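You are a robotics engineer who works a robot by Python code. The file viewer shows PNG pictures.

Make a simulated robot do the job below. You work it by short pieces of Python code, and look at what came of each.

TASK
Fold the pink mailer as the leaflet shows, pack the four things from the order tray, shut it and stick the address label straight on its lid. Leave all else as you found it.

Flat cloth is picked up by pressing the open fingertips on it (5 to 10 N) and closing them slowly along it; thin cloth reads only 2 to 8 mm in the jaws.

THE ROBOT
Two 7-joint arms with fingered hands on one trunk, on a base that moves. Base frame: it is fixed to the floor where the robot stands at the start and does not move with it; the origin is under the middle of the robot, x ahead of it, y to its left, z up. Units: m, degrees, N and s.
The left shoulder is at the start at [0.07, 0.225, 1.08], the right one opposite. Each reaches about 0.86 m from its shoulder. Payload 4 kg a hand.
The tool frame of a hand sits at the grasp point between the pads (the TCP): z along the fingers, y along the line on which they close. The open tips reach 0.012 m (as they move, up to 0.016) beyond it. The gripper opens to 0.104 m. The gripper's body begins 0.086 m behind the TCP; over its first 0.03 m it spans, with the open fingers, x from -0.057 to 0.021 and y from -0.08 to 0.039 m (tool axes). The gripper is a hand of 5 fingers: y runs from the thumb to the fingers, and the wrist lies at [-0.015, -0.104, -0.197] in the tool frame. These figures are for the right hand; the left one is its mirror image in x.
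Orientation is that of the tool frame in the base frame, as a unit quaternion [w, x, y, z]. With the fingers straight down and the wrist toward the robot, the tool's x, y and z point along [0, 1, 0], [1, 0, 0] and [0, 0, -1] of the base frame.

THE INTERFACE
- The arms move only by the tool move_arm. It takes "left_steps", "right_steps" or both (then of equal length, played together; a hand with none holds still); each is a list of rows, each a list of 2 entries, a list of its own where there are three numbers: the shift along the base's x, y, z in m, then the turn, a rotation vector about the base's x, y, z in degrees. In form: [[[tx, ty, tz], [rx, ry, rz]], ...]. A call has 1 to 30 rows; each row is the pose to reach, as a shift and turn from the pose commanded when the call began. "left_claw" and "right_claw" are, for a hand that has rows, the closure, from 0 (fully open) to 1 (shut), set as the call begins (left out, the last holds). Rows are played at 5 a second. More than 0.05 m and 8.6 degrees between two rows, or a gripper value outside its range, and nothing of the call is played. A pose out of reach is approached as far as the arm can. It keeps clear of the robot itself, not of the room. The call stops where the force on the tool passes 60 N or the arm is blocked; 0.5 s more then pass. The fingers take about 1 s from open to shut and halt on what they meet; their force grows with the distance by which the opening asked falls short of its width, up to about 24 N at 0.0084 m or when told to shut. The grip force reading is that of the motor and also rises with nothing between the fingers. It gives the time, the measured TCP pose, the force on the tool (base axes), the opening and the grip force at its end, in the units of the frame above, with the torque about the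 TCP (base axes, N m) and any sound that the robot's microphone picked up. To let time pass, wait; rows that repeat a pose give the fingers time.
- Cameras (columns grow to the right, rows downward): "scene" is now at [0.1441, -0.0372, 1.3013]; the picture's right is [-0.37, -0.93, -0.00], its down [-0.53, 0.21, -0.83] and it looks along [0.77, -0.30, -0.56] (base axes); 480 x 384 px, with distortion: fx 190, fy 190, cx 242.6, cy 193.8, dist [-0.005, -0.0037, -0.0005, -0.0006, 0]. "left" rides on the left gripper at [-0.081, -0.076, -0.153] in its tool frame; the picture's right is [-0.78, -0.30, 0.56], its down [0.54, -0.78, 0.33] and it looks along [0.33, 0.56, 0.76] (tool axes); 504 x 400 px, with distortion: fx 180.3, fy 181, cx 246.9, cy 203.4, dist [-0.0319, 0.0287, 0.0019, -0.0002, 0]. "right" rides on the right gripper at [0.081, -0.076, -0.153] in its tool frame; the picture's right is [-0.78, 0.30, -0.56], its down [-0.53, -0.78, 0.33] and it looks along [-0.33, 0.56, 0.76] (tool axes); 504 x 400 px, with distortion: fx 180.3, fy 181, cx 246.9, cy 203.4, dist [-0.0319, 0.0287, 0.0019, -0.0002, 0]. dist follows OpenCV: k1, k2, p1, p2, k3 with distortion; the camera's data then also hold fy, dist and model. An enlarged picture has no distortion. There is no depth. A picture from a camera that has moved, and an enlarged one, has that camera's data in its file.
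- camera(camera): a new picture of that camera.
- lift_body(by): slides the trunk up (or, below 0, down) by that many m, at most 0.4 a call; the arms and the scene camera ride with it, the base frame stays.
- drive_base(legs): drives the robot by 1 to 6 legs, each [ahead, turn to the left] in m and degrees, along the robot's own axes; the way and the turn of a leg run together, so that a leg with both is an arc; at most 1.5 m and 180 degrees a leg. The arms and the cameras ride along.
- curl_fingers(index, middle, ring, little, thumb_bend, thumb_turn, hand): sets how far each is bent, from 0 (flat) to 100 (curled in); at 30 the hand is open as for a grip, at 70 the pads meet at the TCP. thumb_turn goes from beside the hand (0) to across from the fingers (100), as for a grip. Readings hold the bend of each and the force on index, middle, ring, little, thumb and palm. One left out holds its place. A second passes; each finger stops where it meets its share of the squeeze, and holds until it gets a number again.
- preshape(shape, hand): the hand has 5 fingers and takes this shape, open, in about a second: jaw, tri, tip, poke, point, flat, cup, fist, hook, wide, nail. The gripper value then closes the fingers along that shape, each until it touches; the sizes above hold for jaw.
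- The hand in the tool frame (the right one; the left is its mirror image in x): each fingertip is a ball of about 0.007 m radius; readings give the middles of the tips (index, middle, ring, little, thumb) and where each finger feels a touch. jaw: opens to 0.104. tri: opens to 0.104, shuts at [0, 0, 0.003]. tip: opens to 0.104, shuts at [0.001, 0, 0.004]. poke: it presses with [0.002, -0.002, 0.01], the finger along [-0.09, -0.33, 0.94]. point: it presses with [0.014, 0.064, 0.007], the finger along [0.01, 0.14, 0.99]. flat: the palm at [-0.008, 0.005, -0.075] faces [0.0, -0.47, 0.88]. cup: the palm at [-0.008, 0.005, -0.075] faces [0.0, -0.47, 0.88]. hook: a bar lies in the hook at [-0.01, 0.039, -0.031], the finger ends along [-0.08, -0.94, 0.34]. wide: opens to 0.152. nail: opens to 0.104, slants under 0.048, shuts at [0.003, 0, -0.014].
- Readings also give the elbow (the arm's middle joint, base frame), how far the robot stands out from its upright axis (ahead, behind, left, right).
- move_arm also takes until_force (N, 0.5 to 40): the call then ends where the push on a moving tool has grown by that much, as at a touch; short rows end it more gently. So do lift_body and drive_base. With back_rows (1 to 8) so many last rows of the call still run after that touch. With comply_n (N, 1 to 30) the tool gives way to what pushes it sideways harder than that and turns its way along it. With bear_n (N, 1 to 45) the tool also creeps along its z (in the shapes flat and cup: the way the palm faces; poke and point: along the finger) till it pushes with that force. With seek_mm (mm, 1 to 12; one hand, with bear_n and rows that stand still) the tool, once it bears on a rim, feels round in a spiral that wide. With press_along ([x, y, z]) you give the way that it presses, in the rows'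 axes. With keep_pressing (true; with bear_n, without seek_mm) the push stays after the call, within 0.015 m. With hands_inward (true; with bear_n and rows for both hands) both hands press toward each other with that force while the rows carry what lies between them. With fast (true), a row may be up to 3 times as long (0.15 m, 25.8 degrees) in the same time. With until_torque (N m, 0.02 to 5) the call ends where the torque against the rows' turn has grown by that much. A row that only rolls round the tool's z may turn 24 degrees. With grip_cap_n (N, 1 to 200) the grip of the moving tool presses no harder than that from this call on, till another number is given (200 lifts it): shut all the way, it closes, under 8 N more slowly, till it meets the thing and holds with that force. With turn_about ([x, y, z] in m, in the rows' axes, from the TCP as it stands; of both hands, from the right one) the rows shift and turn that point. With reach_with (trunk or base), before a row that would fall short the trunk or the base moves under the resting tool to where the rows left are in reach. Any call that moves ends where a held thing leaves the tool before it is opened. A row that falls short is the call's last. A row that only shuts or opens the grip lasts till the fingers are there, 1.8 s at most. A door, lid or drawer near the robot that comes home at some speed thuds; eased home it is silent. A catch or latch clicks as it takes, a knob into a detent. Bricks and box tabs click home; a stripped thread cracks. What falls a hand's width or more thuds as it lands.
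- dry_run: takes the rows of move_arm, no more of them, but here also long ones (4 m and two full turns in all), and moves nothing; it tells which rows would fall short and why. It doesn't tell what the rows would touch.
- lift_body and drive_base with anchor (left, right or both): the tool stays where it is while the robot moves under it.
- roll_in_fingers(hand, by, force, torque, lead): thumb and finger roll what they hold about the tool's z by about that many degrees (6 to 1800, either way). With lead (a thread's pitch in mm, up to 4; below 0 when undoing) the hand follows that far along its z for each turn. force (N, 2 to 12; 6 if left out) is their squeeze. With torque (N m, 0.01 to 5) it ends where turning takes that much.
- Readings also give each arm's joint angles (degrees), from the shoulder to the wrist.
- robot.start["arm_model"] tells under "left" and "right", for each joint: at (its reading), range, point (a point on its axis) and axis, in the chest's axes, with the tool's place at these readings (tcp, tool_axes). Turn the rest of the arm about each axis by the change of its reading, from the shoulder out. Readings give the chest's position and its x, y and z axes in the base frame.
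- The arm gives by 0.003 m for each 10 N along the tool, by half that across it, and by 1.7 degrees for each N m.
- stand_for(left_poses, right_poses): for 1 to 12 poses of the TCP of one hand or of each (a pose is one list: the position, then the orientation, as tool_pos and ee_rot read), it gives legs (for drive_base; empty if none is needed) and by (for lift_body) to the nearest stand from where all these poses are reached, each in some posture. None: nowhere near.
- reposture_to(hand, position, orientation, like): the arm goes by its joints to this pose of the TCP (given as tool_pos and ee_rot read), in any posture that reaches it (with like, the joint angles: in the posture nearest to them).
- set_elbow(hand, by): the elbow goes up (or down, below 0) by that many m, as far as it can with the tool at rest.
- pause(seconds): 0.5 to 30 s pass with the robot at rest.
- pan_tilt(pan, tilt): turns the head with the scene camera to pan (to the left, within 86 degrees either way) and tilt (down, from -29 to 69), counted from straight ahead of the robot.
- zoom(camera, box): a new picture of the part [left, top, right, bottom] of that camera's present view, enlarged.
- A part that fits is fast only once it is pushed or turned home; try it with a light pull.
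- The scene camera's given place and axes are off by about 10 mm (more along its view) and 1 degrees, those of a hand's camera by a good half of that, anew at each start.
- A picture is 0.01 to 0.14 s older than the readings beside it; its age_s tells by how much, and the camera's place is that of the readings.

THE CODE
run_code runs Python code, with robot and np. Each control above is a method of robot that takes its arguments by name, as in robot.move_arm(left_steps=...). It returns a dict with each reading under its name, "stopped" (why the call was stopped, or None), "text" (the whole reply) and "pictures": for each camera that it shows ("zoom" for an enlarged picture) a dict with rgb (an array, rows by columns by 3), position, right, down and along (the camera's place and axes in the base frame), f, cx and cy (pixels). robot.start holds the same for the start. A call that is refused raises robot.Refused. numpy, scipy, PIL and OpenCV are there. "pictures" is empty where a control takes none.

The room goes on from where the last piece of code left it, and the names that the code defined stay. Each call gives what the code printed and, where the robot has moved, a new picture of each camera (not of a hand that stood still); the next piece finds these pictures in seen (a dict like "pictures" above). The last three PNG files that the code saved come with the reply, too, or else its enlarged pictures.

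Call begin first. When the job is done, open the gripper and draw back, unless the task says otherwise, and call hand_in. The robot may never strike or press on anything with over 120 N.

Request:
begin()

```text
The code runs in /workdir/runs/start0.
time: 0.0
left_tool_pos: [0.6097, 0.0077, 1.0334]
left_ee_rot: [0.0, 0.707, 0.707, 0.0]
left_contact_force: [-0.8, 0.9, -0.6]
left_ft_torque: [-0.02, -0.04, 0.02]
left_width: 0.1037
left_gripper_force: 0.2
left_shape: jaw
left_bend: [30.0, 30.0, 30.0, 30.0, 30.0, 97.0]
left_finger forces: [0.1, 0.1, 0.1, 0.0, 0.0, 0.0]
left_fingertips: [[-0.0058, 0.058, 0.0026], [0.011, 0.0589, 0.0043], [0.0284, 0.0598, -0.0004], [0.0431, 0.0571, -0.0188], [0.0, -0.0586, 0.0018]]
left_joint angles: [77.4, 2.2, -42.1, 83.6, 29.5, -111.9, 45.5]
left_elbow: [0.3972, 0.2225, 1.025]
right_tool_pos: [0.3751, -0.3998, 1.0133]
right_ee_rot: [0.0, 0.707, 0.707, 0.0]
right_contact_force: [-0.6, 0.0, -0.3]
right_ft_torque: [0.01, 0.0, -0.01]
right_width: 0.1036
right_gripper_force: 0.0
right_shape: jaw
right_bend: [30.0, 30.0, 30.0, 30.0, 30.0, 97.0]
right_finger forces: [0.0, 0.1, 0.0, 0.1, 0.0, 0.0]
right_fingertips: [[0.0068, 0.0585, 0.003], [-0.011, 0.0591, 0.0046], [-0.0286, 0.059, -0.0001], [-0.043, 0.0567, -0.0196], [0.0002, -0.0583, 0.0026]]
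right_joint angles: [34.4, 128.1, -27.1, 130.2, 107.4, -45.4, 24.4]
right_elbow: [-0.0239, -0.4898, 1.2525]
trunk travel left (down, up): [-0.575, 0.365]
robot x, y, heading: [0.0004, 0.002, -0.1]
stands out: [0.687, 0.27, 0.308, 0.567]
chest position: [0.0001, 0.0001, 1.0801]
chest axes: [[1.0, 0.0, -0.0001], [0.0, 1.0, 0.0002], [0.0001, -0.0002, 1.0]]
head pan, tilt: [-21.5, 34.3]
at 0 s; pictures: scene, right, left
```

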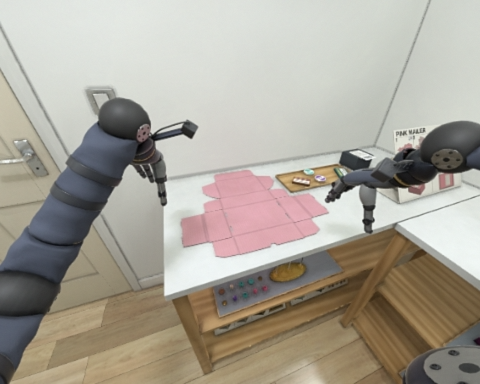

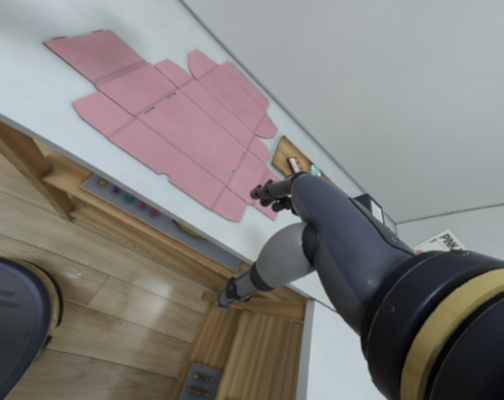

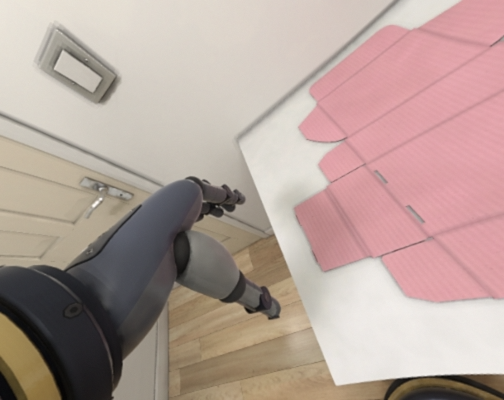

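```python
import json, os
from PIL import Image
print(robot.start.keys())
for k,v in robot.start.items():
    if k not in ('pictures','text'): print(k, v)
for k,v in robot.start['pictures'].items():
    print(k, {a:b for a,b in v.items() if a!='rgb'})
r=robot.zoom(camera='scene', box=[170,140,350,284])
r=robot.zoom(camera='scene', box=[360,110,480,206])
r=robot.zoom(camera='scene', box=[265,135,385,231])
print(os.getcwd(), os.listdir('.'))
```

```text
dict_keys(['stopped', 'text', 'time', 'left_tool_pos', 'left_ee_rot', 'left_contact_force', 'left_ft_torque', 'left_width', 'left_gripper_force', 'left_shape', 'left_bend', 'left_finger forces', 'left_fingertips', 'left_joint angles', 'left_elbow', 'right_tool_pos', 'right_ee_rot', 'right_contact_force', 'right_ft_torque', 'right_width', 'right_gripper_force', 'right_shape', 'right_bend', 'right_finger forces', 'right_fingertips', 'right_joint angles', 'right_elbow', 'trunk travel left (down, up)', 'robot x, y, heading', 'stands out', 'chest position', 'chest axes', 'head pan, tilt', 'pictures', 'arm_model'])
stopped None
time 0.0
left_tool_pos [0.6097, 0.0077, 1.0334]
left_ee_rot [0.0, 0.707, 0.707, 0.0]
left_contact_force [-0.8, 0.9, -0.6]
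left_ft_torque [-0.02, -0.04, 0.02]
left_width 0.1037
left_gripper_force 0.2
left_shape jaw
left_bend [30.0, 30.0, 30.0, 30.0, 30.0, 97.0]
left_finger forces [0.1, 0.1, 0.1, 0.0, 0.0, 0.0]
left_fingertips [[-0.0058, 0.058, 0.0026], [0.011, 0.0589, 0.0043], [0.0284, 0.0598, -0.0004], [0.0431, 0.0571, -0.0188], [0.0, -0.0586, 0.0018]]
left_joint angles [77.4, 2.2, -42.1, 83.6, 29.5, -111.9, 45.5]
left_elbow [0.3972, 0.2225, 1.025]
right_tool_pos [0.3751, -0.3998, 1.0133]
right_ee_rot [0.0, 0.707, 0.707, 0.0]
right_contact_force [-0.6, 0.0, -0.3]
right_ft_torque [0.01, 0.0, -0.01]
right_width 0.1036
right_gripper_force 0.0
right_shape jaw
right_bend [30.0, 30.0, 30.0, 30.0, 30.0, 97.0]
right_finger forces [0.0, 0.1, 0.0, 0.1, 0.0, 0.0]
right_fingertips [[0.0068, 0.0585, 0.003], [-0.011, 0.0591, 0.0046], [-0.0286, 0.059, -0.0001], [-0.043, 0.0567, -0.0196], [0.0002, -0.0583, 0.0026]]
right_joint angles [34.4, 128.1, -27.1, 130.2, 107.4, -45.4, 24.4]
right_elbow [-0.0239, -0.4898, 1.2525]
trunk travel left (down, up) [-0.575, 0.365]
robot x, y, heading [0.0004, 0.002, -0.1]
stands out [0.687, 0.27, 0.308, 0.567]
chest position [0.0001, 0.0001, 1.0801]
chest axes [[1.0, 0.0, -0.0001], [0.0, 1.0, 0.0002], [0.0001, -0.0002, 1.0]]
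head pan, tilt [-21.5, 34.3]
arm_model {'left': {'at': [77.45, 2.25, -42.15, 83.57, 29.52, -111.9, 45.49], 'range': [[-66.0, 170.0], [-23.0, 147.0], [-147.0, 147.0], [2.0, 144.0], [-164.0, 164.0], [-115.0, 115.0], [-172.0, 172.0]], 'point': [[0.0698, 0.1552, 0.0001], [0.0698, 0.2252, 0.0], [0.1664, 0.2291, -0.0214], [0.3955, 0.2247, -0.0572], [0.4437, 0.1613, 0.0053], [0.5058, 0.0218, 0.1506], [0.5389, 0.0218, 0.1066]], 'axis': [[0.0, -1.0, 0.0002], [0.2172, 0.0002, 0.9761], [-0.9754, -0.0392, 0.217], [-0.1173, -0.741, -0.6612], [-0.2948, 0.6618, -0.6893], [-0.5694, -0.701, -0.4294], [-0.602, -0.0001, 0.7985]], 'slides': [False, False, False, False, False, False, False], 'tcp': [0.6103, 0.0069, -0.0467], 'tool_axes': [[0.0, 1.0, 0.0001], [1.0, 0.0, 0.0003], [0.0003, 0.0001, -1.0]]}, 'right': {'at': [34.39, 128.11, -27.06, 130.24, 107.45, -45.41, 24.41], 'range': [[-66.0, 170.0], [-23.0, 147.0], [-147.0, 147.0], [2.0, 144.0], [-164.0, 164.0], [-115.0, 115.0], [-172.0, 172.0]], 'point': [[0.0698, -0.1548, 0.0001], [0.0698, -0.2248, 0.0001], [0.0353, -0.3027, 0.0505], [-0.0265, -0.4901, 0.1724], [0.0736, -0.4765, 0.1659], [0.2719, -0.4145, 0.13], [0.305, -0.4145, 0.0861]], 'axis': [[0.0, -1.0, 0.0002], [-0.8251, -0.0001, -0.5649], [-0.3487, -0.7868, 0.5094], [-0.0206, 0.5498, 0.8351], [0.9405, 0.294, -0.1704], [0.3298, -0.9107, 0.2486], [0.6018, -0.0001, -0.7986]], 'slides': [False, False, False, False, False, False, False], 'tcp': [0.3763, -0.3996, -0.0673], 'tool_axes': [[0.0002, 1.0, 0.0001], [1.0, -0.0002, 0.0], [0.0, 0.0001, -1.0]]}}
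scene {'position': array([ 0.1441, -0.0372,  1.3013]), 'right': array([-3.665e-01, -9.304e-01, -1.000e-04]), 'down': array([-0.5251,  0.2069, -0.8255]), 'along': array([ 0.7681, -0.3025, -0.5644]), 'f': 190.0, 'cx': 242.6, 'cy': 193.8, 'fy': 190.0, 'dist': array([-0.005 , -0.0037, -0.0005, -0.0006,  0.    ]), 'model': 'radial', 'age_s': 0.04}
right {'position': array([ 0.3004, -0.3171,  1.1652]), 'right': array([ 0.2957, -0.7764,  0.5565]), 'down': array([-0.7771, -0.5344, -0.3325]), 'along': array([ 0.5555, -0.3341, -0.7614]), 'f': 180.3, 'cx': 246.9, 'cy': 203.4, 'fy': 181.0, 'dist': array([-0.0319,  0.0287,  0.0019, -0.0002,  0.    ]), 'model': 'radial', 'age_s': 0.023}
left {'position': array([ 0.5345, -0.0747,  1.1862]), 'right': array([-0.296 , -0.7753, -0.5578]), 'down': array([-0.777 ,  0.5351, -0.3315]), 'along': array([ 0.5556,  0.3354, -0.7609]), 'f': 180.3, 'cx': 246.9, 'cy': 203.4, 'fy': 181.0, 'dist': array([-0.0319,  0.0287,  0.0019, -0.0002,  0.    ]), 'model': 'radial', 'age_s': 0.044}
/workdir/runs/start0 ['now.json', '.link', '.new', '.mark', '.shown', 'printed.txt', 'pics']
at 0 s; pictures: 002_zoom.png, 003_zoom.png, 004_zoom.png
```

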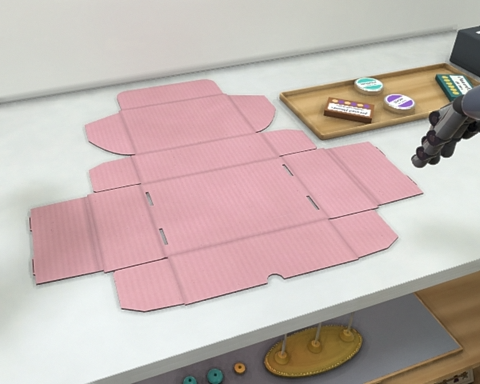

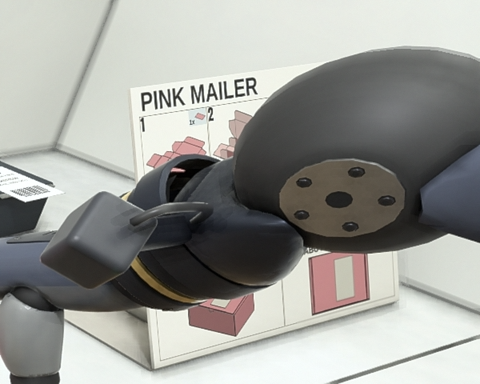

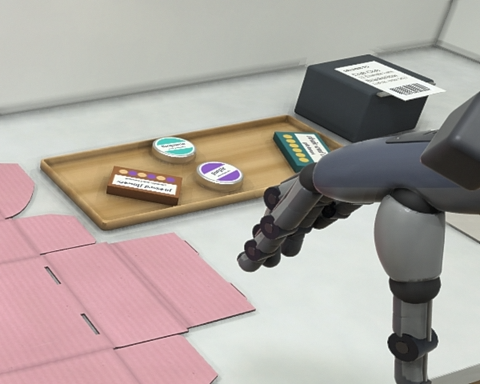

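```python
import cv2, time
from scipy.spatial.transform import Rotation as Rot, Slerp
np.set_printoptions(precision=4, suppress=True, linewidth=200)
def ray(p,u,v):
    K=np.array([[p['f'],0,p['cx']],[0,p.get('fy',p['f']),p['cy']],[0,0,1.]])
    d=np.array(p.get('dist',np.zeros(5)),float) if p.get('dist',None) is not None else np.zeros(5)
    n=cv2.undistortPointsIter(np.array([[[u,v]]],float),K,d,None,None,(3,50,1e-9))[0,0]
    w=n[0]*np.array(p['right'])+n[1]*np.array(p['down'])+np.array(p['along'])
    return np.array(p['position'],float), w/np.linalg.norm(w)
def onz(p,u,v,z):
    o,w=ray(p,u,v); return o+w*(z-o[2])/w[2]
def proj(p,X):
    X=np.atleast_2d(np.array(X,float))-np.array(p['position'])
    c=np.stack([X@p['right'],X@p['down'],X@p['along']],1)
    K=np.array([[p['f'],0,p['cx']],[0,p.get('fy',p['f']),p['cy']],[0,0,1.]])
    d=np.array(p.get('dist',np.zeros(5)),float) if p.get('dist',None) is not None else np.zeros(5)
    uv,_=cv2.projectPoints(c,np.zeros(3),np.zeros(3),K,d)
    return uv[:,0]
def tri(*obs):
    A=np.zeros((3,3));b=np.zeros(3);rs=[]
    for p,u,v in obs:
        o,w=ray(p,u,v);M=np.eye(3)-np.outer(w,w);A+=M;b+=M@o;rs.append((o,M))
    X=np.linalg.solve(A,b)
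    return X,[round(float(np.linalg.norm(M@(X-o))),4) for o,M in rs]
P0=robot.start['pictures']
print(tri((P0['scene'],183,247),(P0['right'],44,42),(P0['left'],323,272)))
print(tri((P0['scene'],216,257),(P0['right'],72,104),(P0['left'],405,297)))
print(tri((P0['scene'],165,297),(P0['left'],336,385)))
print(tri((P0['scene'],181,219),(P0['right'],111,30),(P0['left'],294,207)))
z=0.83
for n,(u,v) in dict(tableFL=(165,297),inner=(398,225),leafBL=(398,202),leafBR=(460,187),tray1=(276,177),tray2=(290,192),lab=(355,165)).items():
    print(n,onz(P0['scene'],u,v,z))
print(r['pictures']['zoom'].keys())
```

```text
(array([ 0.5812, -0.0102,  0.8275]), [0.0015, 0.0051, 0.0046])
(array([ 0.511 , -0.0959,  0.8231]), [0.0003, 0.0045, 0.0048])
(array([0.4394, 0.0527, 0.8276]), [0.0005, 0.0005])
(array([ 0.7196, -0.0195,  0.8266]), [0.0011, 0.0034, 0.0029])
tableFL [0.4377 0.0517 0.83  ]
inner [ 0.399  -0.7326  0.83  ]
leafBL [ 0.492  -0.8686  0.83  ]
leafBR [ 0.4619 -1.2626  0.83  ]
tray1 [ 0.8635 -0.5018  0.83  ]
tray2 [ 0.7212 -0.4917  0.83  ]
lab [ 0.8206 -0.9883  0.83  ]
dict_keys(['position', 'right', 'down', 'along', 'f', 'cx', 'cy', 'age_s', 'rgb'])
at 0 s; pictures: none, as the robot has not moved
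```

```python
S={'r':robot.start}
def q2R(q): return Rot.from_quat([q[1],q[2],q[3],q[0]])
def R2q(R):
    q=R.as_quat(); return [float(q[3]),float(q[0]),float(q[1]),float(q[2])]
CMD={}
for h in ('left','right'):
    CMD[h]=[np.array(robot.start[h+'_tool_pos'],float), q2R(robot.start[h+'_ee_rot'])]
def upd(r):
    S['r']={**S['r'],**r}
    return r
def pose(h):
    r=S['r']; return np.array(r[h+'_tool_pos'],float), q2R(r[h+'_ee_rot'])
def brief(r,hs=('left','right')):
    print('t',r.get('time'),'stopped:',r.get('stopped'))
    for h in hs:
        if h+'_tool_pos' in r:
            print(' ',h,np.array(r[h+'_tool_pos']),np.array(r[h+'_ee_rot']),'F',r[h+'_contact_force'],'w',r[h+'_width'],'ff',r.get(h+'_finger forces'))
r=upd(robot.move_arm(right_steps=[[[0,0.04*i,0],[0,0,0]] for i in range(1,4)]))
print(r['text'])
r=upd(robot.set_elbow(hand='right',by=-0.3)); print(r['text'])
r=upd(robot.pan_tilt(pan=-55,tilt=25))
```

```text
time: 1.2
left_tool_pos: [0.6094, 0.0072, 1.0335]
left_ee_rot: [-0.001, 0.707, 0.707, 0.0]
left_contact_force: [0.0, 0.2, -0.1]
left_ft_torque: [0.02, 0.01, 0.01]
left_width: 0.1037
left_gripper_force: 0.0
left_shape: jaw
left_bend: [30.0, 30.0, 30.0, 30.0, 30.0, 97.0]
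left_finger forces: [0.1, 0.0, 0.0, 0.1, 0.1, 0.0]
left_fingertips: [[-0.0058, 0.058, 0.0026], [0.011, 0.0589, 0.0043], [0.0284, 0.0598, -0.0004], [0.0431, 0.0571, -0.0188], [0.0, -0.0586, 0.0018]]
left_joint angles: [77.4, 2.3, -42.2, 83.6, 29.5, -111.8, 45.5]
left_elbow: [0.3972, 0.2225, 1.025]
right_tool_pos: [0.3759, -0.2792, 1.0121]
right_ee_rot: [0.0, 0.707, 0.707, 0.0]
right_contact_force: [-0.6, 0.0, -0.3]
right_ft_torque: [0.02, 0.0, -0.02]
right_width: 0.1036
right_gripper_force: 0.1
right_shape: jaw
right_bend: [30.0, 30.0, 30.0, 30.0, 30.0, 97.0]
right_finger forces: [0.0, 0.1, 0.1, 0.0, 0.1, 0.0]
right_fingertips: [[0.0068, 0.0585, 0.003], [-0.011, 0.0591, 0.0046], [-0.0286, 0.059, -0.0001], [-0.043, 0.0567, -0.0196], [0.0002, -0.0583, 0.0026]]
right_joint angles: [15.1, 132.9, 1.5, 141.6, 99.4, -44.4, 56.9]
right_elbow: [0.0296, -0.4675, 1.3022]
right joints allow a turn about the tool's z of: [120.0, -230.0]
trunk travel left (down, up): [-0.575, 0.365]
robot x, y, heading: [0.0004, 0.002, -0.1]
stands out: [0.686, 0.27, 0.308, 0.547]
chest position: [-0.0005, -0.0001, 1.0806]
chest axes: [[1.0, 0.0, 0.0003], [0.0, 1.0, 0.0005], [-0.0003, -0.0005, 1.0]]
head pan, tilt: [-21.5, 34.3]
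time: 3.9
left_tool_pos: [0.6099, 0.0074, 1.0332]
left_ee_rot: [0.0, 0.707, 0.707, 0.0]
left_contact_force: [-0.3, -0.5, -0.1]
left_ft_torque: [0.0, -0.01, -0.01]
left_width: 0.1037
left_gripper_force: 0.0
left_shape: jaw
left_bend: [30.0, 30.0, 30.0, 30.0, 30.0, 97.0]
left_finger forces: [0.1, 0.0, 0.1, 0.1, 0.1, 0.0]
left_fingertips: [[-0.0058, 0.058, 0.0026], [0.011, 0.0589, 0.0043], [0.0284, 0.0598, -0.0004], [0.0431, 0.0571, -0.0188], [0.0, -0.0586, 0.0018]]
left_joint angles: [77.4, 2.2, -42.2, 83.5, 29.5, -111.8, 45.5]
left_elbow: [0.395, 0.2263, 1.025]
right_tool_pos: [0.3774, -0.2796, 1.0126]
right_ee_rot: [0.0, 0.707, 0.707, 0.0]
right_contact_force: [-0.7, -0.2, -0.6]
right_ft_torque: [-0.02, -0.01, -0.02]
right_width: 0.1036
right_gripper_force: 0.0
right_shape: jaw
right_bend: [30.0, 30.0, 30.0, 30.0, 30.0, 97.0]
right_finger forces: [0.0, 0.0, 0.1, 0.1, 0.1, 0.0]
right_fingertips: [[0.0068, 0.0585, 0.003], [-0.011, 0.0591, 0.0046], [-0.0286, 0.059, -0.0001], [-0.043, 0.0567, -0.0196], [0.0002, -0.0583, 0.0026]]
right_joint angles: [-55.0, 97.6, 87.6, 141.4, 86.4, -87.5, 59.1]
right_elbow: [0.1212, -0.5466, 1.1152]
right hand out of reach, approached as far as the arm can: row 1
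trunk travel left (down, up): [-0.575, 0.365]
robot x, y, heading: [0.0004, 0.002, -0.1]
stands out: [0.687, 0.27, 0.308, 0.616]
chest position: [0.0, 0.0002, 1.0802]
chest axes: [[1.0, 0.0, -0.0002], [0.0, 1.0, 0.0002], [0.0002, -0.0002, 1.0]]
head pan, tilt: [-21.5, 34.3]
at 5 s; pictures: scene, right
```

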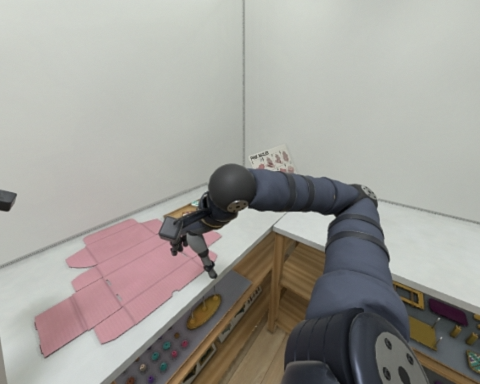

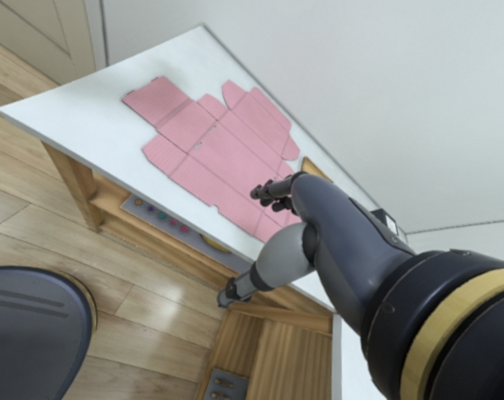

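```python
r=upd(robot.lift_body(by=0.2,anchor='both')); print(r['text'])
r=robot.camera(camera='scene')
p=r['pictures']['scene']
print(proj(p,[[0.48,-0.95,0.95]]))
```

```text
time: 6.3
left_tool_pos: [0.6111, 0.0061, 1.0322]
left_ee_rot: [0.0, 0.707, 0.707, 0.0]
left_contact_force: [0.0, -0.3, -0.2]
left_ft_torque: [-0.01, 0.01, 0.02]
left_width: 0.1037
left_gripper_force: 0.0
left_shape: jaw
left_bend: [30.0, 30.0, 30.0, 30.0, 30.0, 97.0]
left_finger forces: [0.0, 0.0, 0.0, 0.0, 0.0, 0.1]
left_fingertips: [[-0.0058, 0.058, 0.0026], [0.011, 0.0589, 0.0043], [0.0284, 0.0598, -0.0004], [0.0431, 0.0571, -0.0188], [0.0, -0.0586, 0.0018]]
left_joint angles: [74.7, 3.1, -43.2, 85.3, 28.7, -110.5, 46.2]
left_elbow: [0.393, 0.2267, 1.0303]
right_tool_pos: [0.3764, -0.2791, 1.0114]
right_ee_rot: [0.0, 0.707, 0.707, 0.001]
right_contact_force: [0.5, -0.3, 0.0]
right_ft_torque: [-0.05, 0.03, -0.03]
right_width: 0.1036
right_gripper_force: 0.0
right_shape: jaw
right_bend: [30.0, 30.0, 30.0, 30.0, 30.0, 97.0]
right_finger forces: [0.1, 0.1, 0.1, 0.0, 0.0, 0.1]
right_fingertips: [[0.0068, 0.0585, 0.003], [-0.011, 0.0591, 0.0046], [-0.0286, 0.059, -0.0001], [-0.043, 0.0567, -0.0196], [0.0002, -0.0583, 0.0026]]
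right_joint angles: [-60.3, 96.1, 88.4, 143.4, 82.4, -85.3, 59.9]
right_elbow: [0.1175, -0.5498, 1.1293]
right hand out of reach, approached as far as the arm can: row 1
trunk travel left (down, up): [-0.598, 0.342]
robot x, y, heading: [0.0004, 0.002, -0.1]
stands out: [0.687, 0.27, 0.308, 0.617]
chest position: [0.0015, -0.0009, 1.1014]
chest axes: [[1.0, 0.0, -0.0004], [0.0, 1.0, 0.0003], [0.0004, -0.0003, 1.0]]
head pan, tilt: [-54.9, 25.0]
[[279.5908 186.9303]]
at 6 s; pictures: scene
```

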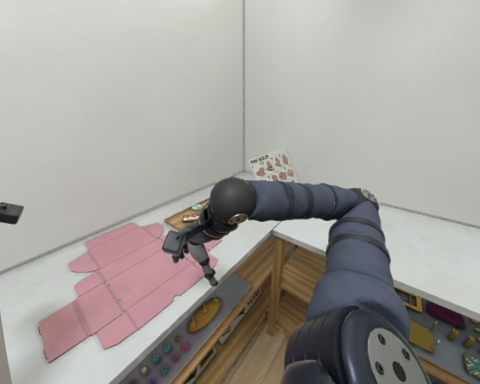

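```python
RD=q2R([0,0.70711,0.70711,0])
def Rv(x=0,y=0,z=0): return Rot.from_rotvec(np.radians([x,y,z]))
def path_rows(p0,R0,wps,step=0.04,astep=7.5):
    """wps: list of (pos,R); returns list of abs poses"""
    out=[];p,R=p0,R0
    for (p1,R1) in wps:
        p1=np.array(p1,float) if p1 is not None else p
        R1=R1 if R1 is not None else R
        rv=(R1*R.inv()).as_rotvec()
        n=max(1,int(np.ceil(max(np.linalg.norm(p1-p)/step,np.degrees(np.linalg.norm(rv))/astep)-1e-6)))
        for i in range(1,n+1):
            out.append((p+(p1-p)*i/n,Rot.from_rotvec(rv*i/n)*R))
        p,R=p1,R1
    return out
def rel(poses,p0,R0):
    return [[[float(a) for a in (p-p0)],[float(a) for a in np.degrees((R*R0.inv()).as_rotvec())]] for p,R in poses]
def notes(r):
    for l in r['text'].split('\n'):
        if ':' not in l or not any(l.startswith(k) for k in r.keys() if k not in('stopped',)):
            if l.strip(): print('   >>',l)
def go(h,pos=None,R=None,wps=None,step=0.04,astep=7.5,claw=None,quiet=False,hold=0,**kw):
    p0,R0=pose(h)
    poses=path_rows(p0,R0,wps or [(pos,R)],step,astep)
    poses+= [poses[-1]]*hold
    while poses:
        ch,poses=poses[:30],poses[30:]
        a={h+'_steps':rel(ch,p0,R0)}
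        if claw is not None: a[h+'_claw']=claw
        r=upd(robot.move_arm(**a,**kw))
        p0,R0=ch[-1]
        if r['stopped']: break
    if not quiet: brief(r,(h,)); notes(r)
    return r
def dry(h,wps):
    p0,R0=pose(h)
    r=robot.dry_run(**{h+'_steps':rel([(np.array(p,float),R) for p,R in wps],p0,R0)})
    print(r['text']); return r
dry('right',[([0.56,-0.33,0.98],Rv(y=-30)*RD)])
r=go('right',[0.56,-0.33,0.98],Rv(y=-30)*RD)
r=upd(robot.lift_body(by=0.12,anchor='both')); brief(r); notes(r); print(r['right_elbow'],r['right_joint angles'])
r=robot.camera(camera='scene')
```

```text
every row is in reach
right fingertips at the last pose, as now bent (base frame): [[0.612, -0.324, 1.008], [0.613, -0.341, 1.007], [0.611, -0.358, 1.011], [0.6, -0.373, 1.026], [0.51, -0.33, 0.95]]
t 7.9 stopped: None
  right [ 0.5593 -0.3304  0.9816] [0.182 0.682 0.684 0.183] F [0.1, 0.7, -0.4] w 0.1037 ff [0.0, 0.0, 0.1, 0.0, 0.1, 0.1]
t 10.4 stopped: None
  left [0.6105 0.0059 1.0331] [0.    0.707 0.707 0.   ] F [0.1, 0.0, 0.1] w 0.1037 ff [0.1, 0.0, 0.0, 0.1, 0.1, 0.2]
  right [ 0.5598 -0.3307  0.9806] [0.182 0.682 0.684 0.183] F [0.1, -0.1, 0.2] w 0.1037 ff [0.1, 0.1, 0.0, 0.0, 0.0, 0.0]
[0.1792, -0.5339, 1.2531] [-67.0, 107.8, 37.8, 121.5, -6.8, -43.9, 108.8]
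at 10 s; pictures: scene, right
```

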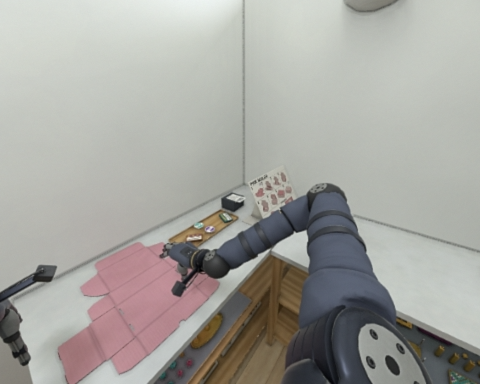

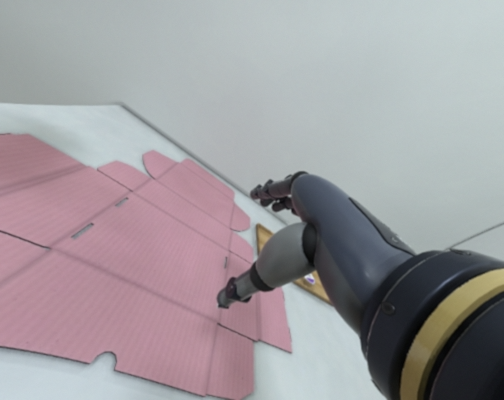

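```python
r=upd(robot.set_elbow(hand='right',by=-0.25)); brief(r); notes(r); print(r['right_elbow'],r['right_joint angles'])
r=robot.zoom(camera='scene',box=[235,158,315,222])
```

```text
t 10.8 stopped: None
  left [0.6109 0.0069 1.0332] [0.    0.707 0.707 0.   ] F [-0.3, 0.5, -0.7] w 0.1037 ff [0.0, 0.0, 0.0, 0.1, 0.0, 0.0]
  right [ 0.5598 -0.3306  0.9811] [0.183 0.683 0.684 0.183] F [0.5, -0.2, 0.0] w 0.1037 ff [0.0, 0.0, 0.0, 0.0, 0.0, 0.0]
[0.182, -0.5377, 1.2538] [-66.9, 107.8, 37.8, 121.5, -6.7, -43.8, 108.8]
at 11 s; pictures: scene, 018_zoom.png
```

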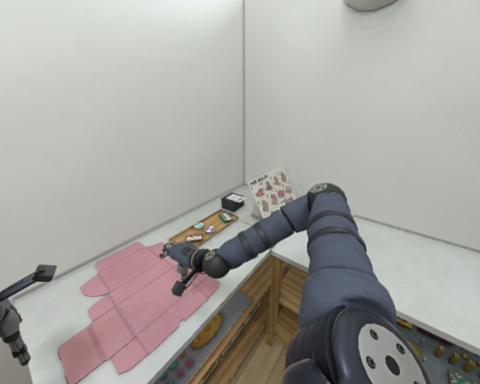

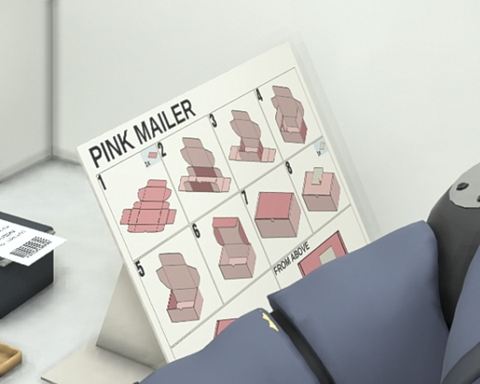

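```python
from scipy.optimize import least_squares
AM=robot.start['arm_model']
def fk(h,q,full=False):
    m=AM[h]; R=np.eye(3); t=np.zeros(3); pts=[]
    for i in range(7):
        a=np.array(m['axis'][i]);a=a/np.linalg.norm(a);p=np.array(m['point'][i])
        pts.append(R@p+t)
        th=np.radians(q[i]-m['at'][i])
        K=np.array([[0,-a[2],a[1]],[a[2],0,-a[0]],[-a[1],a[0],0]])
        Ri=np.eye(3)+np.sin(th)*K+(1-np.cos(th))*K@K
        t=R@(p-Ri@p)+t; R=R@Ri
    pos=R@np.array(m['tcp'])+t; Rt=R@np.array(m['tool_axes']).T
    return (pos,Rt,np.array(pts)) if full else (pos,Rt)
def chest():
    r=S['r']; return np.array(r['chest position']), np.array(r['chest axes']).T
def ik(h,pos,R,q0,cp=None,cR=None,w=0.0005,margin=3):
    c,C=chest(); c=c if cp is None else np.array(cp); C=C if cR is None else cR
    pl=C.T@(np.array(pos)-c); Rl=C.T@R.as_matrix()
    rg=np.array(AM[h]['range']); lo=rg[:,0]+margin; hi=rg[:,1]-margin
    q0=np.clip(q0,lo+1e-3,hi-1e-3)
    def f(q):
        p,Rt=fk(h,q); return np.r_[(p-pl)*10,Rot.from_matrix(Rt@Rl.T).as_rotvec()*2,w*np.radians(q-q0)]
    s=least_squares(f,q0,bounds=(lo,hi),max_nfev=60)
    p,Rt,pts=fk(h,s.x,True)
    return s.x,np.linalg.norm(p-pl),np.degrees(Rot.from_matrix(Rt@Rl.T).magnitude()),pts@C.T+c
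def iks(h,pos,R,n=25,seed=0,**k):
    rg=np.array(AM[h]['range']);rs=np.random.RandomState(seed);out=[]
    for i in range(n):
        q0=rg.mean(1)+(rs.rand(7)-.5)*(rg[:,1]-rg[:,0])*.8
        q,e,a,pts=ik(h,pos,R,q0,**k)
        if e<0.002 and a<1: out.append((np.min(np.minimum(q-rg[:,0],rg[:,1]-q)),q,pts[3]))
    out.sort(key=lambda x:-x[0]); return out
c,C=chest()
for h in ('left','right'):
    p,Rt=fk(h,S['r'][h+'_joint angles']); print(C@p+c,pose(h)[0],np.degrees((Rot.from_matrix(C@Rt)*pose(h)[1].inv()).magnitude()))
for m,q,e in iks('right',*pose('right')): print(round(m),q.round(0),e)
print(c)
```

```text
[0.6098 0.0065 1.0326] [0.6109 0.0069 1.0332] 0.025506014801777097
[ 0.56   -0.3307  0.9806] [ 0.5598 -0.3306  0.9811] 0.12405993547091491
22 [ 10.   5.  21. 122.  22. -69. -16.] [ 0.1458 -0.259   0.9039]
22 [  6.  16.  14. 122.  23. -64.  -3.] [ 0.124  -0.3226  0.9125]
22 [  5.  21.  11. 122.  23. -62.   2.] [ 0.117  -0.3484  0.9206]
22 [  5.  22.  11. 122.  23. -61.   3.] [ 0.1164 -0.3507  0.9215]
22 [  3.  36.   3. 122.  22. -56.  19.] [ 0.104  -0.4208  0.9594]
22 [  3.  39.   1. 122.  21. -55.  23.] [ 0.103  -0.4323  0.9681]
22 [  3.  47.  -4. 122.  19. -51.  33.] [ 0.1025 -0.4667  1.0002]
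22 [  5.  56. -11. 122.  16. -49.  45.] [ 0.1062 -0.4966  1.0382]
22 [ 21.  72. -37. 122.   9. -45.  69.] [ 0.1257 -0.5353  1.1231]
22 [ 26.  74. -43. 122.   7. -44.  73.] [ 0.1294 -0.5382  1.135 ]
22 [ 67.  78. -89. 122.   1. -43.  89.] [ 0.1494 -0.5444  1.1896]
7 [ 21. -16.  37. 122.  17. -77. -41.] [ 0.2013 -0.1476  0.9308]
5 [-61. 111.  30. 122.  -9. -45. 114.] [ 0.1886 -0.5302  1.2712]
4 [ 111.  -19.  140.  122.  -16.  -77. -135.] [ 0.3699 -0.1309  1.3244]
3 [   3.   48.   -5.  122. -161.   51. -145.] [ 0.1028 -0.4709  1.0048]
3 [ 25. -20.  41. 122.  15. -78. -46.] [ 0.2162 -0.125   0.9451]
3 [   3.   48.   -5.  122. -161.   51. -145.] [ 0.1028 -0.471   1.0049]
3 [   3.   48.   -5.  122. -161.   51. -145.] [ 0.1028 -0.471   1.0049]
3 [115. -14. 144. 121. 161.  75.  40.] [ 0.3689 -0.156   1.3456]
3 [   3.   48.   -5.  122. -161.   51. -145.] [ 0.1028 -0.471   1.0049]
3 [115. -14. 144. 121. 161.  75.  40.] [ 0.3689 -0.156   1.3456]
[-0.0004 -0.0006  1.2238]
at 11 s; pictures: none, as the robot has not moved
```

```python
def repost(h,pos,R,like=None):
    a=dict(hand=h,position=[float(x) for x in pos],orientation=R2q(R))
    if like is not None: a['like']=[float(x) for x in like]
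    r=upd(robot.reposture_to(**a)); brief(r,(h,)); notes(r); print('  q',r[h+'_joint angles'],'elbow',r[h+'_elbow']); return r
r=repost('right',[0.56,-0.33,1.02],Rv(y=-30)*RD,[3,39,1,122,21,-55,23])
r=robot.zoom(camera='scene',box=[235,158,315,222])
```

```text
t 13.9 stopped: None
  right [ 0.5588 -0.3305  1.0198] [0.183 0.683 0.682 0.184] F [-0.5, 0.4, 0.1] w 0.1037 ff [0.1, 0.1, 0.0, 0.0, 0.0, 0.1]
  q [9.4, 57.9, -9.6, 124.4, 22.2, -54.0, 43.2] elbow [0.1183, -0.5012, 1.0492]
at 14 s; pictures: scene, right, 021_zoom.png
```

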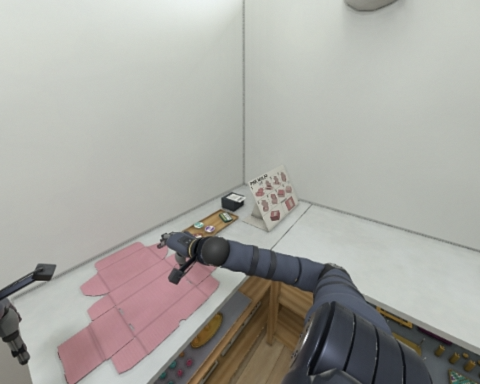

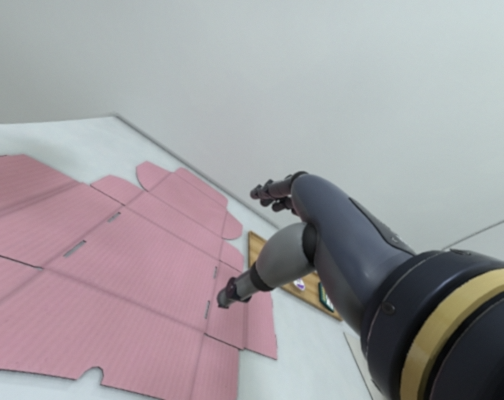

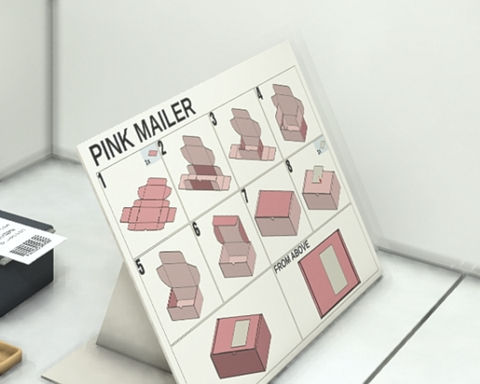

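```python
ZT=0.826
p=P0['scene']
def z2s(u,v,box=[170,140,350,284]): return box[0]+(u+.5)*(box[2]-box[0])/480-.5, box[1]+(v+.5)*(box[3]-box[1])/384-.5
for n,(u,v) in dict(baseFL=(168,258),baseFR=(330,219),baseBR=(280,156),baseBL=(141,184),frontL=(186,304),frontR=(359,258),lidBL=(121,110),lidBR=(226,94),tuck=(165,83),sideL=(36,283),sideR=(424,193)).items():
    print(n,onz(p,*z2s(u,v),ZT+0.002))
r=repost('left',[0.48,0.25,1.08],Rv(y=-30)*RD,[3,39,-1,122,-21,-55,-23])
r=go('right',[0.48,-0.25,1.08],Rv(y=-30)*RD)
print(r['stands out'])
r=upd(robot.pan_tilt(pan=-20,tilt=45))
```

```text
baseFL [ 0.5666 -0.1682  0.828 ]
baseFR [ 0.5527 -0.3966  0.828 ]
baseBR [ 0.7071 -0.4062  0.828 ]
baseBL [ 0.7201 -0.1788  0.828 ]
frontL [ 0.4933 -0.1645  0.828 ]
frontR [ 0.4791 -0.3898  0.828 ]
lidBL [ 0.9415 -0.2063  0.828 ]
lidBR [ 0.9264 -0.411   0.828 ]
tuck [ 1.0131 -0.3159  0.828 ]
sideL [ 0.5864 -0.0101  0.828 ]
sideR [ 0.5491 -0.5553  0.828 ]
Traceback (most recent call last):
  File "code9", line 7, in <module>
    r=repost('left',[0.48,0.25,1.08],Rv(y=-30)*RD,[3,39,-1,122,-21,-55,-23])
  File "code8", line 5, in repost
    r=upd(robot.reposture_to(**a)); brief(r,(h,)); notes(r); print('  q',r[h+'_joint angles'],'elbow',r[h+'_elbow']); return r
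          ~~~~~~~~~~~~~~~~~~^^^^^
Refused: it found no way there; nothing moved
at 14 s; pictures: scene
```

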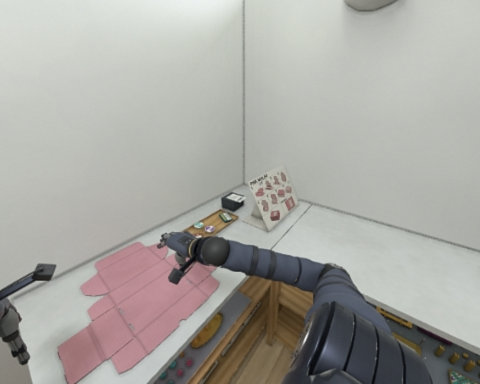

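```python
print(S['r']['left_joint angles'])
for m,q,e in iks('left',[0.52,0.25,1.05],Rv(y=-30)*RD)[:10]: print(round(m),q.round(0),e)
dry('left',[([0.54,0.25,1.05],Rv(y=-30)*RD)])
```

```text
[61.2, 7.0, -48.8, 89.9, 22.9, -100.7, 49.4]
6 [ 17.  47. -16. 138.  15. -74.  44.] [0.1531 0.464  1.0097]
6 [ 18.  50. -18. 138.  15. -74.  47.] [0.1543 0.4754 1.0237]
6 [ 19.  52. -19. 138.  15. -73.  48.] [0.1548 0.4794 1.029 ]
6 [ 14.  39. -10. 138.  14. -77.  35.] [0.1515 0.4298 0.976 ]
6 [ 25.  60. -29. 138.  15. -71.  58.] [0.1597 0.5058 1.0728]
6 [ 13.  34.  -7. 138.  14. -78.  29.] [0.1514 0.4054 0.9575]
6 [ 38.  67. -44. 138.  14. -68.  68.] [0.1665 0.5239 1.1195]
6 [ 60.  72. -69. 138.  13. -66.  78.] [0.1751 0.5337 1.1686]
6 [ 12.  25.  -2. 138.  12. -80.  20.] [0.153  0.3632 0.9337]
6 [ 13.  12.   4. 138.  10. -83.   6.] [0.1591 0.2935 0.9114]
every row is in reach
left fingertips at the last pose, as now bent (base frame): [[0.591, 0.244, 1.076], [0.593, 0.261, 1.076], [0.592, 0.278, 1.079], [0.579, 0.293, 1.094], [0.489, 0.25, 1.018]]
at 14 s; pictures: scene
```

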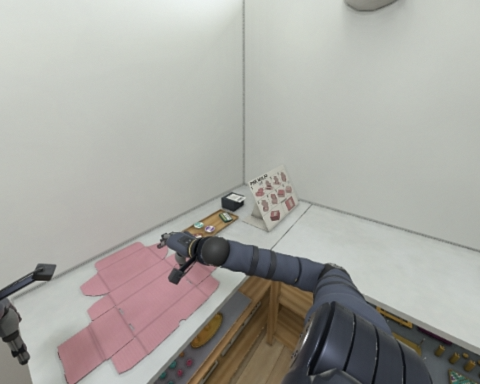

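```python
r=go('left',[0.55,0.22,1.04],Rv(y=-30)*RD)
r=go('right',[0.55,-0.22,1.04],Rv(y=-30)*RD)
print(r['stands out'],r['left_joint angles'],r['right_joint angles'])
r=upd(robot.lift_body(by=0.08)); brief(r)
r=upd(robot.pan_tilt(pan=-70,tilt=50))
```

```text
t 16.3 stopped: None
  left [0.55   0.2214 1.0395] [0.182 0.685 0.681 0.185] F [0.2, 0.3, -0.6] w 0.1038 ff [0.1, 0.0, 0.1, 0.1, 0.1, 0.0]
t 17.5 stopped: None
  right [ 0.5515 -0.2188  1.04  ] [0.184 0.682 0.684 0.184] F [-0.8, -0.6, 0.0] w 0.1037 ff [0.0, 0.0, 0.0, 0.0, 0.1, 0.1]
[0.613, 0.27, 0.558, 0.514] [33.9, 53.3, -39.0, 132.0, 10.8, -72.9, 58.4] [24.0, 41.4, -24.5, 131.6, 9.4, -75.4, 43.7]
t 19.0 stopped: None
  left [0.5497 0.2208 1.1187] [0.183 0.685 0.681 0.184] F [0.5, 1.6, 0.7] w 0.1038 ff [0.1, 0.0, 0.0, 0.1, 0.0, 0.0]
  right [ 0.5505 -0.2202  1.1203] [0.183 0.681 0.685 0.183] F [-0.3, -0.2, 0.3] w 0.1037 ff [0.0, 0.0, 0.0, 0.1, 0.0, 0.0]
at 20 s; pictures: scene, right, left
```

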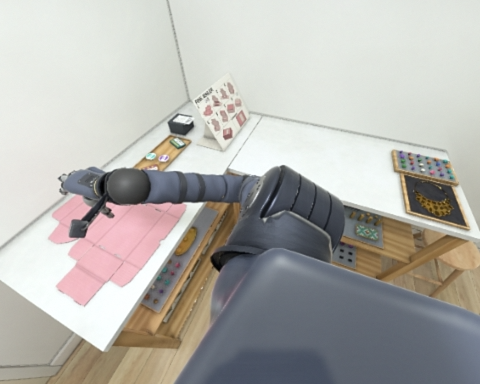

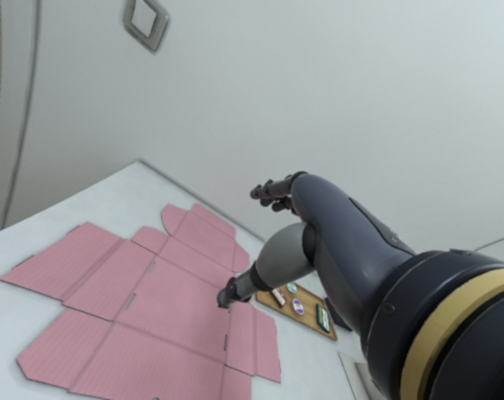

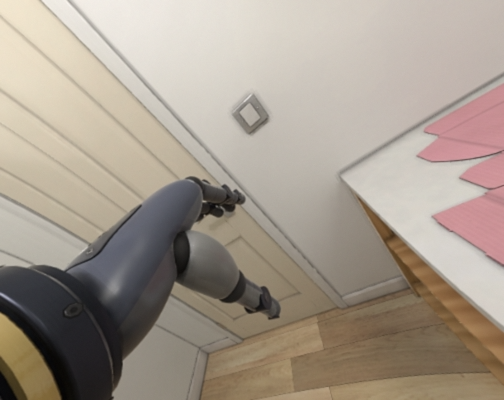

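```python
r=upd(robot.drive_base(legs=[[0,-77],[0.26,0]])); brief(r); notes(r); print(r['robot x, y, heading'])
r=upd(robot.pan_tilt(pan=20,tilt=33))
r=robot.camera(camera='scene')
```

```text
t 25.3 stopped: None
  left [ 0.4016 -0.7439  1.1172] [0.254 0.96  0.11  0.031] F [0.1, -0.9, 0.7] w 0.1038 ff [0.0, 0.0, 0.1, 0.0, 0.1, 0.0]
  right [-0.0248 -0.846   1.1193] [0.255 0.96  0.115 0.03 ] F [0.3, -0.8, -0.6] w 0.1037 ff [0.1, 0.0, 0.1, 0.1, 0.0, 0.0]
[0.0584, -0.2538, -76.8]
at 27 s; pictures: scene, right, left
```

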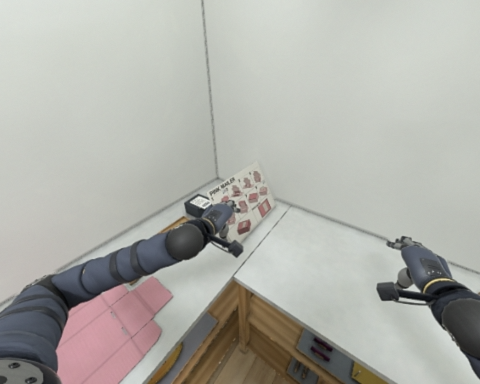

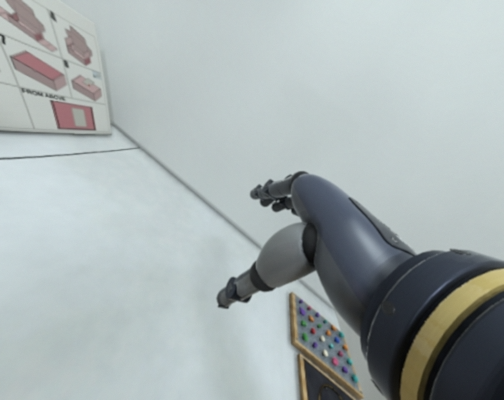

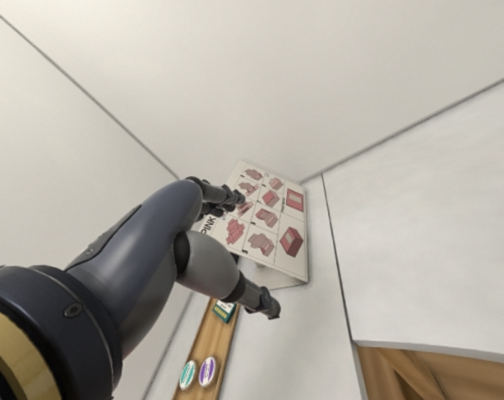

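```python
print(tri((seen['scene'],277,205),(seen['right'],110,135),(seen['left'],304,185)))
print(tri((seen['scene'],243,244),(seen['left'],308,283)))
print(tri((seen['scene'],257,161),(seen['left'],243,159)))
p,R=pose('right')
dry('right',[([0.14,-0.98,1.10],Rv(z=25)*R)])
r=go('right',[0.14,-0.98,1.10],Rv(z=25)*R)
```

```text
(array([ 0.4704, -1.2907,  0.8263]), [0.0078, 0.0059, 0.0027])
(array([ 0.2467, -0.5699,  1.2903]), [0.0028, 0.0028])
(array([ 0.6573, -1.3736,  1.0472]), [0.004, 0.004])
every row is in reach
right fingertips at the last pose, as now bent (base frame): [[0.177, -1.017, 1.127], [0.165, -1.029, 1.127], [0.151, -1.039, 1.131], [0.131, -1.038, 1.146], [0.109, -0.941, 1.07]]
t 29.6 stopped: None
  right [ 0.14   -0.9809  1.1008] [0.245 0.911 0.319 0.085] F [-0.2, 0.2, 0.5] w 0.1037 ff [0.1, 0.0, 0.1, 0.0, 0.1, 0.1]
at 30 s; pictures: scene, right
```

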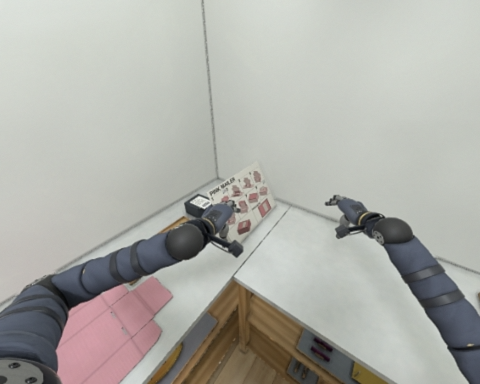

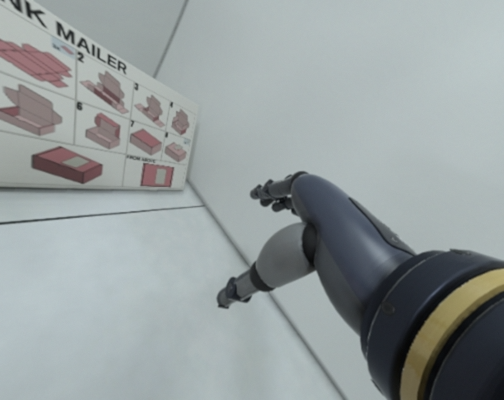

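```python
p,R=pose('right')
print(tri((seen['scene'],243,244),(robot.camera(camera='left')['pictures']['left'],308,283)))
dry('right',[([0.2,-1.0,1.10],Rv(z=35)*R)])
r=go('right',[0.2,-1.0,1.10],Rv(z=35)*R)
```

```text
(array([ 0.2474, -0.5706,  1.2894]), [0.0027, 0.0027])
every row is in reach
right fingertips at the last pose, as now bent (base frame): [[0.251, -1.008, 1.126], [0.248, -1.025, 1.126], [0.242, -1.041, 1.13], [0.226, -1.052, 1.145], [0.152, -0.985, 1.069]]
t 31.1 stopped: None
  right [ 0.2001 -1.0012  1.0998] [0.207 0.774 0.578 0.155] F [-0.8, -0.8, 0.4] w 0.1037 ff [0.1, 0.0, 0.0, 0.0, 0.1, 0.1]
at 31 s; pictures: scene, right
```

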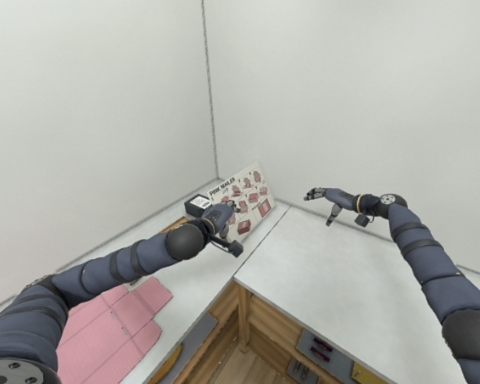

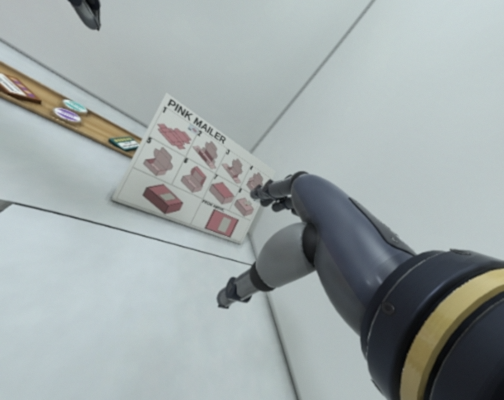

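```python
BL,e1=tri((seen['scene'],228,251),(seen['right'],111,200))
BR,e2=tri((seen['scene'],277,205),(seen['right'],241,244))
print(BL,e1,BR,e2)
p,R=pose('right')
r=go('right',[0.28,-1.09,1.08],Rv(z=-8)*R)
def mosaic(cam,O,U,V,W,H,res,tiles=None,fn=None,maxbox=84):
    """orthographic view of plane O+u*U+v*V, u in 0..W, v in 0..H, from zoom tiles"""
    full=robot.camera(camera=cam)['pictures'][cam]
    w,h=int(W/res),int(H/res)
    uu,vv=np.meshgrid((np.arange(w)+.5)*res,(np.arange(h)+.5)*res)
    X=np.array(O)+uu[...,None]*np.array(U)+vv[...,None]*np.array(V)
    Hh,Ww=full['rgb'].shape[:2]
    sub=X[::8,::8].reshape(-1,3); uv=proj(full,sub)
    ok=(uv[:,0]>0)&(uv[:,0]<Ww)&(uv[:,1]>0)&(uv[:,1]<Hh)&((sub-full['position'])@full['along']>0.02)
    uv=uv[ok]
    out=np.zeros((h,w,3),np.uint8); best=np.full((h,w),-1.)
    bw=maxbox; bh=maxbox*Hh/Ww
    x0,x1,y0,y1=uv[:,0].min(),uv[:,0].max(),uv[:,1].min(),uv[:,1].max()
    nx=max(1,int(np.ceil((x1-x0-bw*.15)/(bw*.85)))); ny=max(1,int(np.ceil((y1-y0-bh*.15)/(bh*.85))))
    n=0
    for cx in (np.linspace(x0+bw*.45,x1-bw*.45,nx) if nx>1 else [(x0+x1)/2]):
        for cy in (np.linspace(y0+bh*.45,y1-bh*.45,ny) if ny>1 else [(y0+y1)/2]):
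            l=np.clip(cx-bw/2,0,Ww-bw); t=np.clip(cy-bh/2,0,Hh-bh)
            if not ((uv[:,0]>l)&(uv[:,0]<l+bw)&(uv[:,1]>t)&(uv[:,1]<t+bh)).any(): continue
            z=robot.zoom(camera=cam,box=[float(l),float(t),float(l+bw),float(t+bh)])['pictures']['zoom']; n+=1
            D=X-z['position']; d=D@z['along']
            mx=(z['f']*(D@z['right'])/d+z['cx']).astype(np.float32); my=(z['f']*(D@z['down'])/d+z['cy']).astype(np.float32)
            zh,zw=z['rgb'].shape[:2]
            sc=np.minimum(np.minimum(mx,zw-1-mx),np.minimum(my,zh-1-my)); sc[d<0]=-1
            im=cv2.remap(np.ascontiguousarray(z['rgb']).astype(np.uint8),mx,my,cv2.INTER_LINEAR)
            m=(sc>best)&(sc>=0); out[m]=im[m]; best[m]=sc[m]
    if fn: Image.fromarray(out).save(fn)
    return out
```

```text
[ 0.5318 -0.877   0.7858] [0.0027, 0.0027] [ 0.4539 -1.2638  0.8543] [0.0006, 0.0006]
t 32.3 stopped: None
  right [ 0.2267 -1.0285  1.0912] [0.211 0.788 0.559 0.147] F [-0.2, 0.1, -0.4] w 0.1037 ff [0.1, 0.1, 0.0, 0.1, 0.0, 0.0]
at 32 s; pictures: scene, right
```

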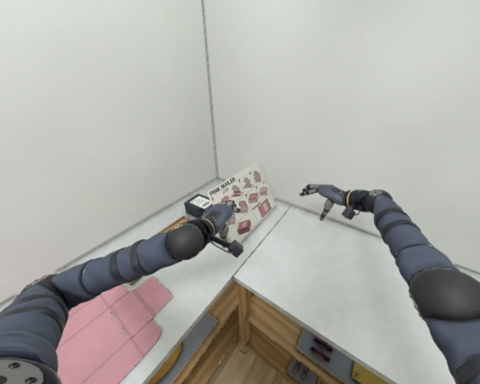

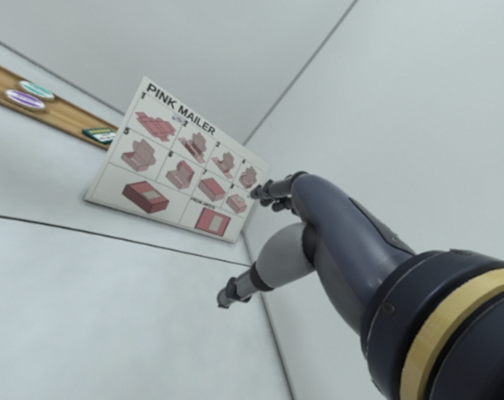

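```python
STD=set(robot.start.keys())
def notes(r):
    for l in r['text'].split('\n'):
        k=l.split(':')[0]
        if k not in STD and l.strip() and 'joints allow' not in l: print('   >>',l)
notes(r)
pr=seen['right']
BL=onz(pr,83,199,ZT+.004); BR=onz(pr,233,243,ZT+.004)
U=(BR-BL);W=np.linalg.norm(U);U/=W
o,w=ray(pr,145,76); t=((BL-o)@U)/(w@U); TL=o+t*w
V=BL-TL;H=np.linalg.norm(V);V/=H
print(BL,BR,TL,W,H)
im=mosaic('right',TL,U,V,W,H,0.0003,fn='leaf.png')
print(im.shape)
```

```text
>> right hand out of reach, approached as far as the arm can: row 2 (row 2: the arm is stretched; short by 0.02 m and 1.0 degrees)
[ 0.4855 -0.8784  0.83  ] [ 0.4764 -1.2851  0.83  ] [ 0.668  -0.8825  1.076 ] 0.4068336667883914 0.30631591880946774
(1021, 1356, 3)
at 32 s; pictures: leaf.png
```

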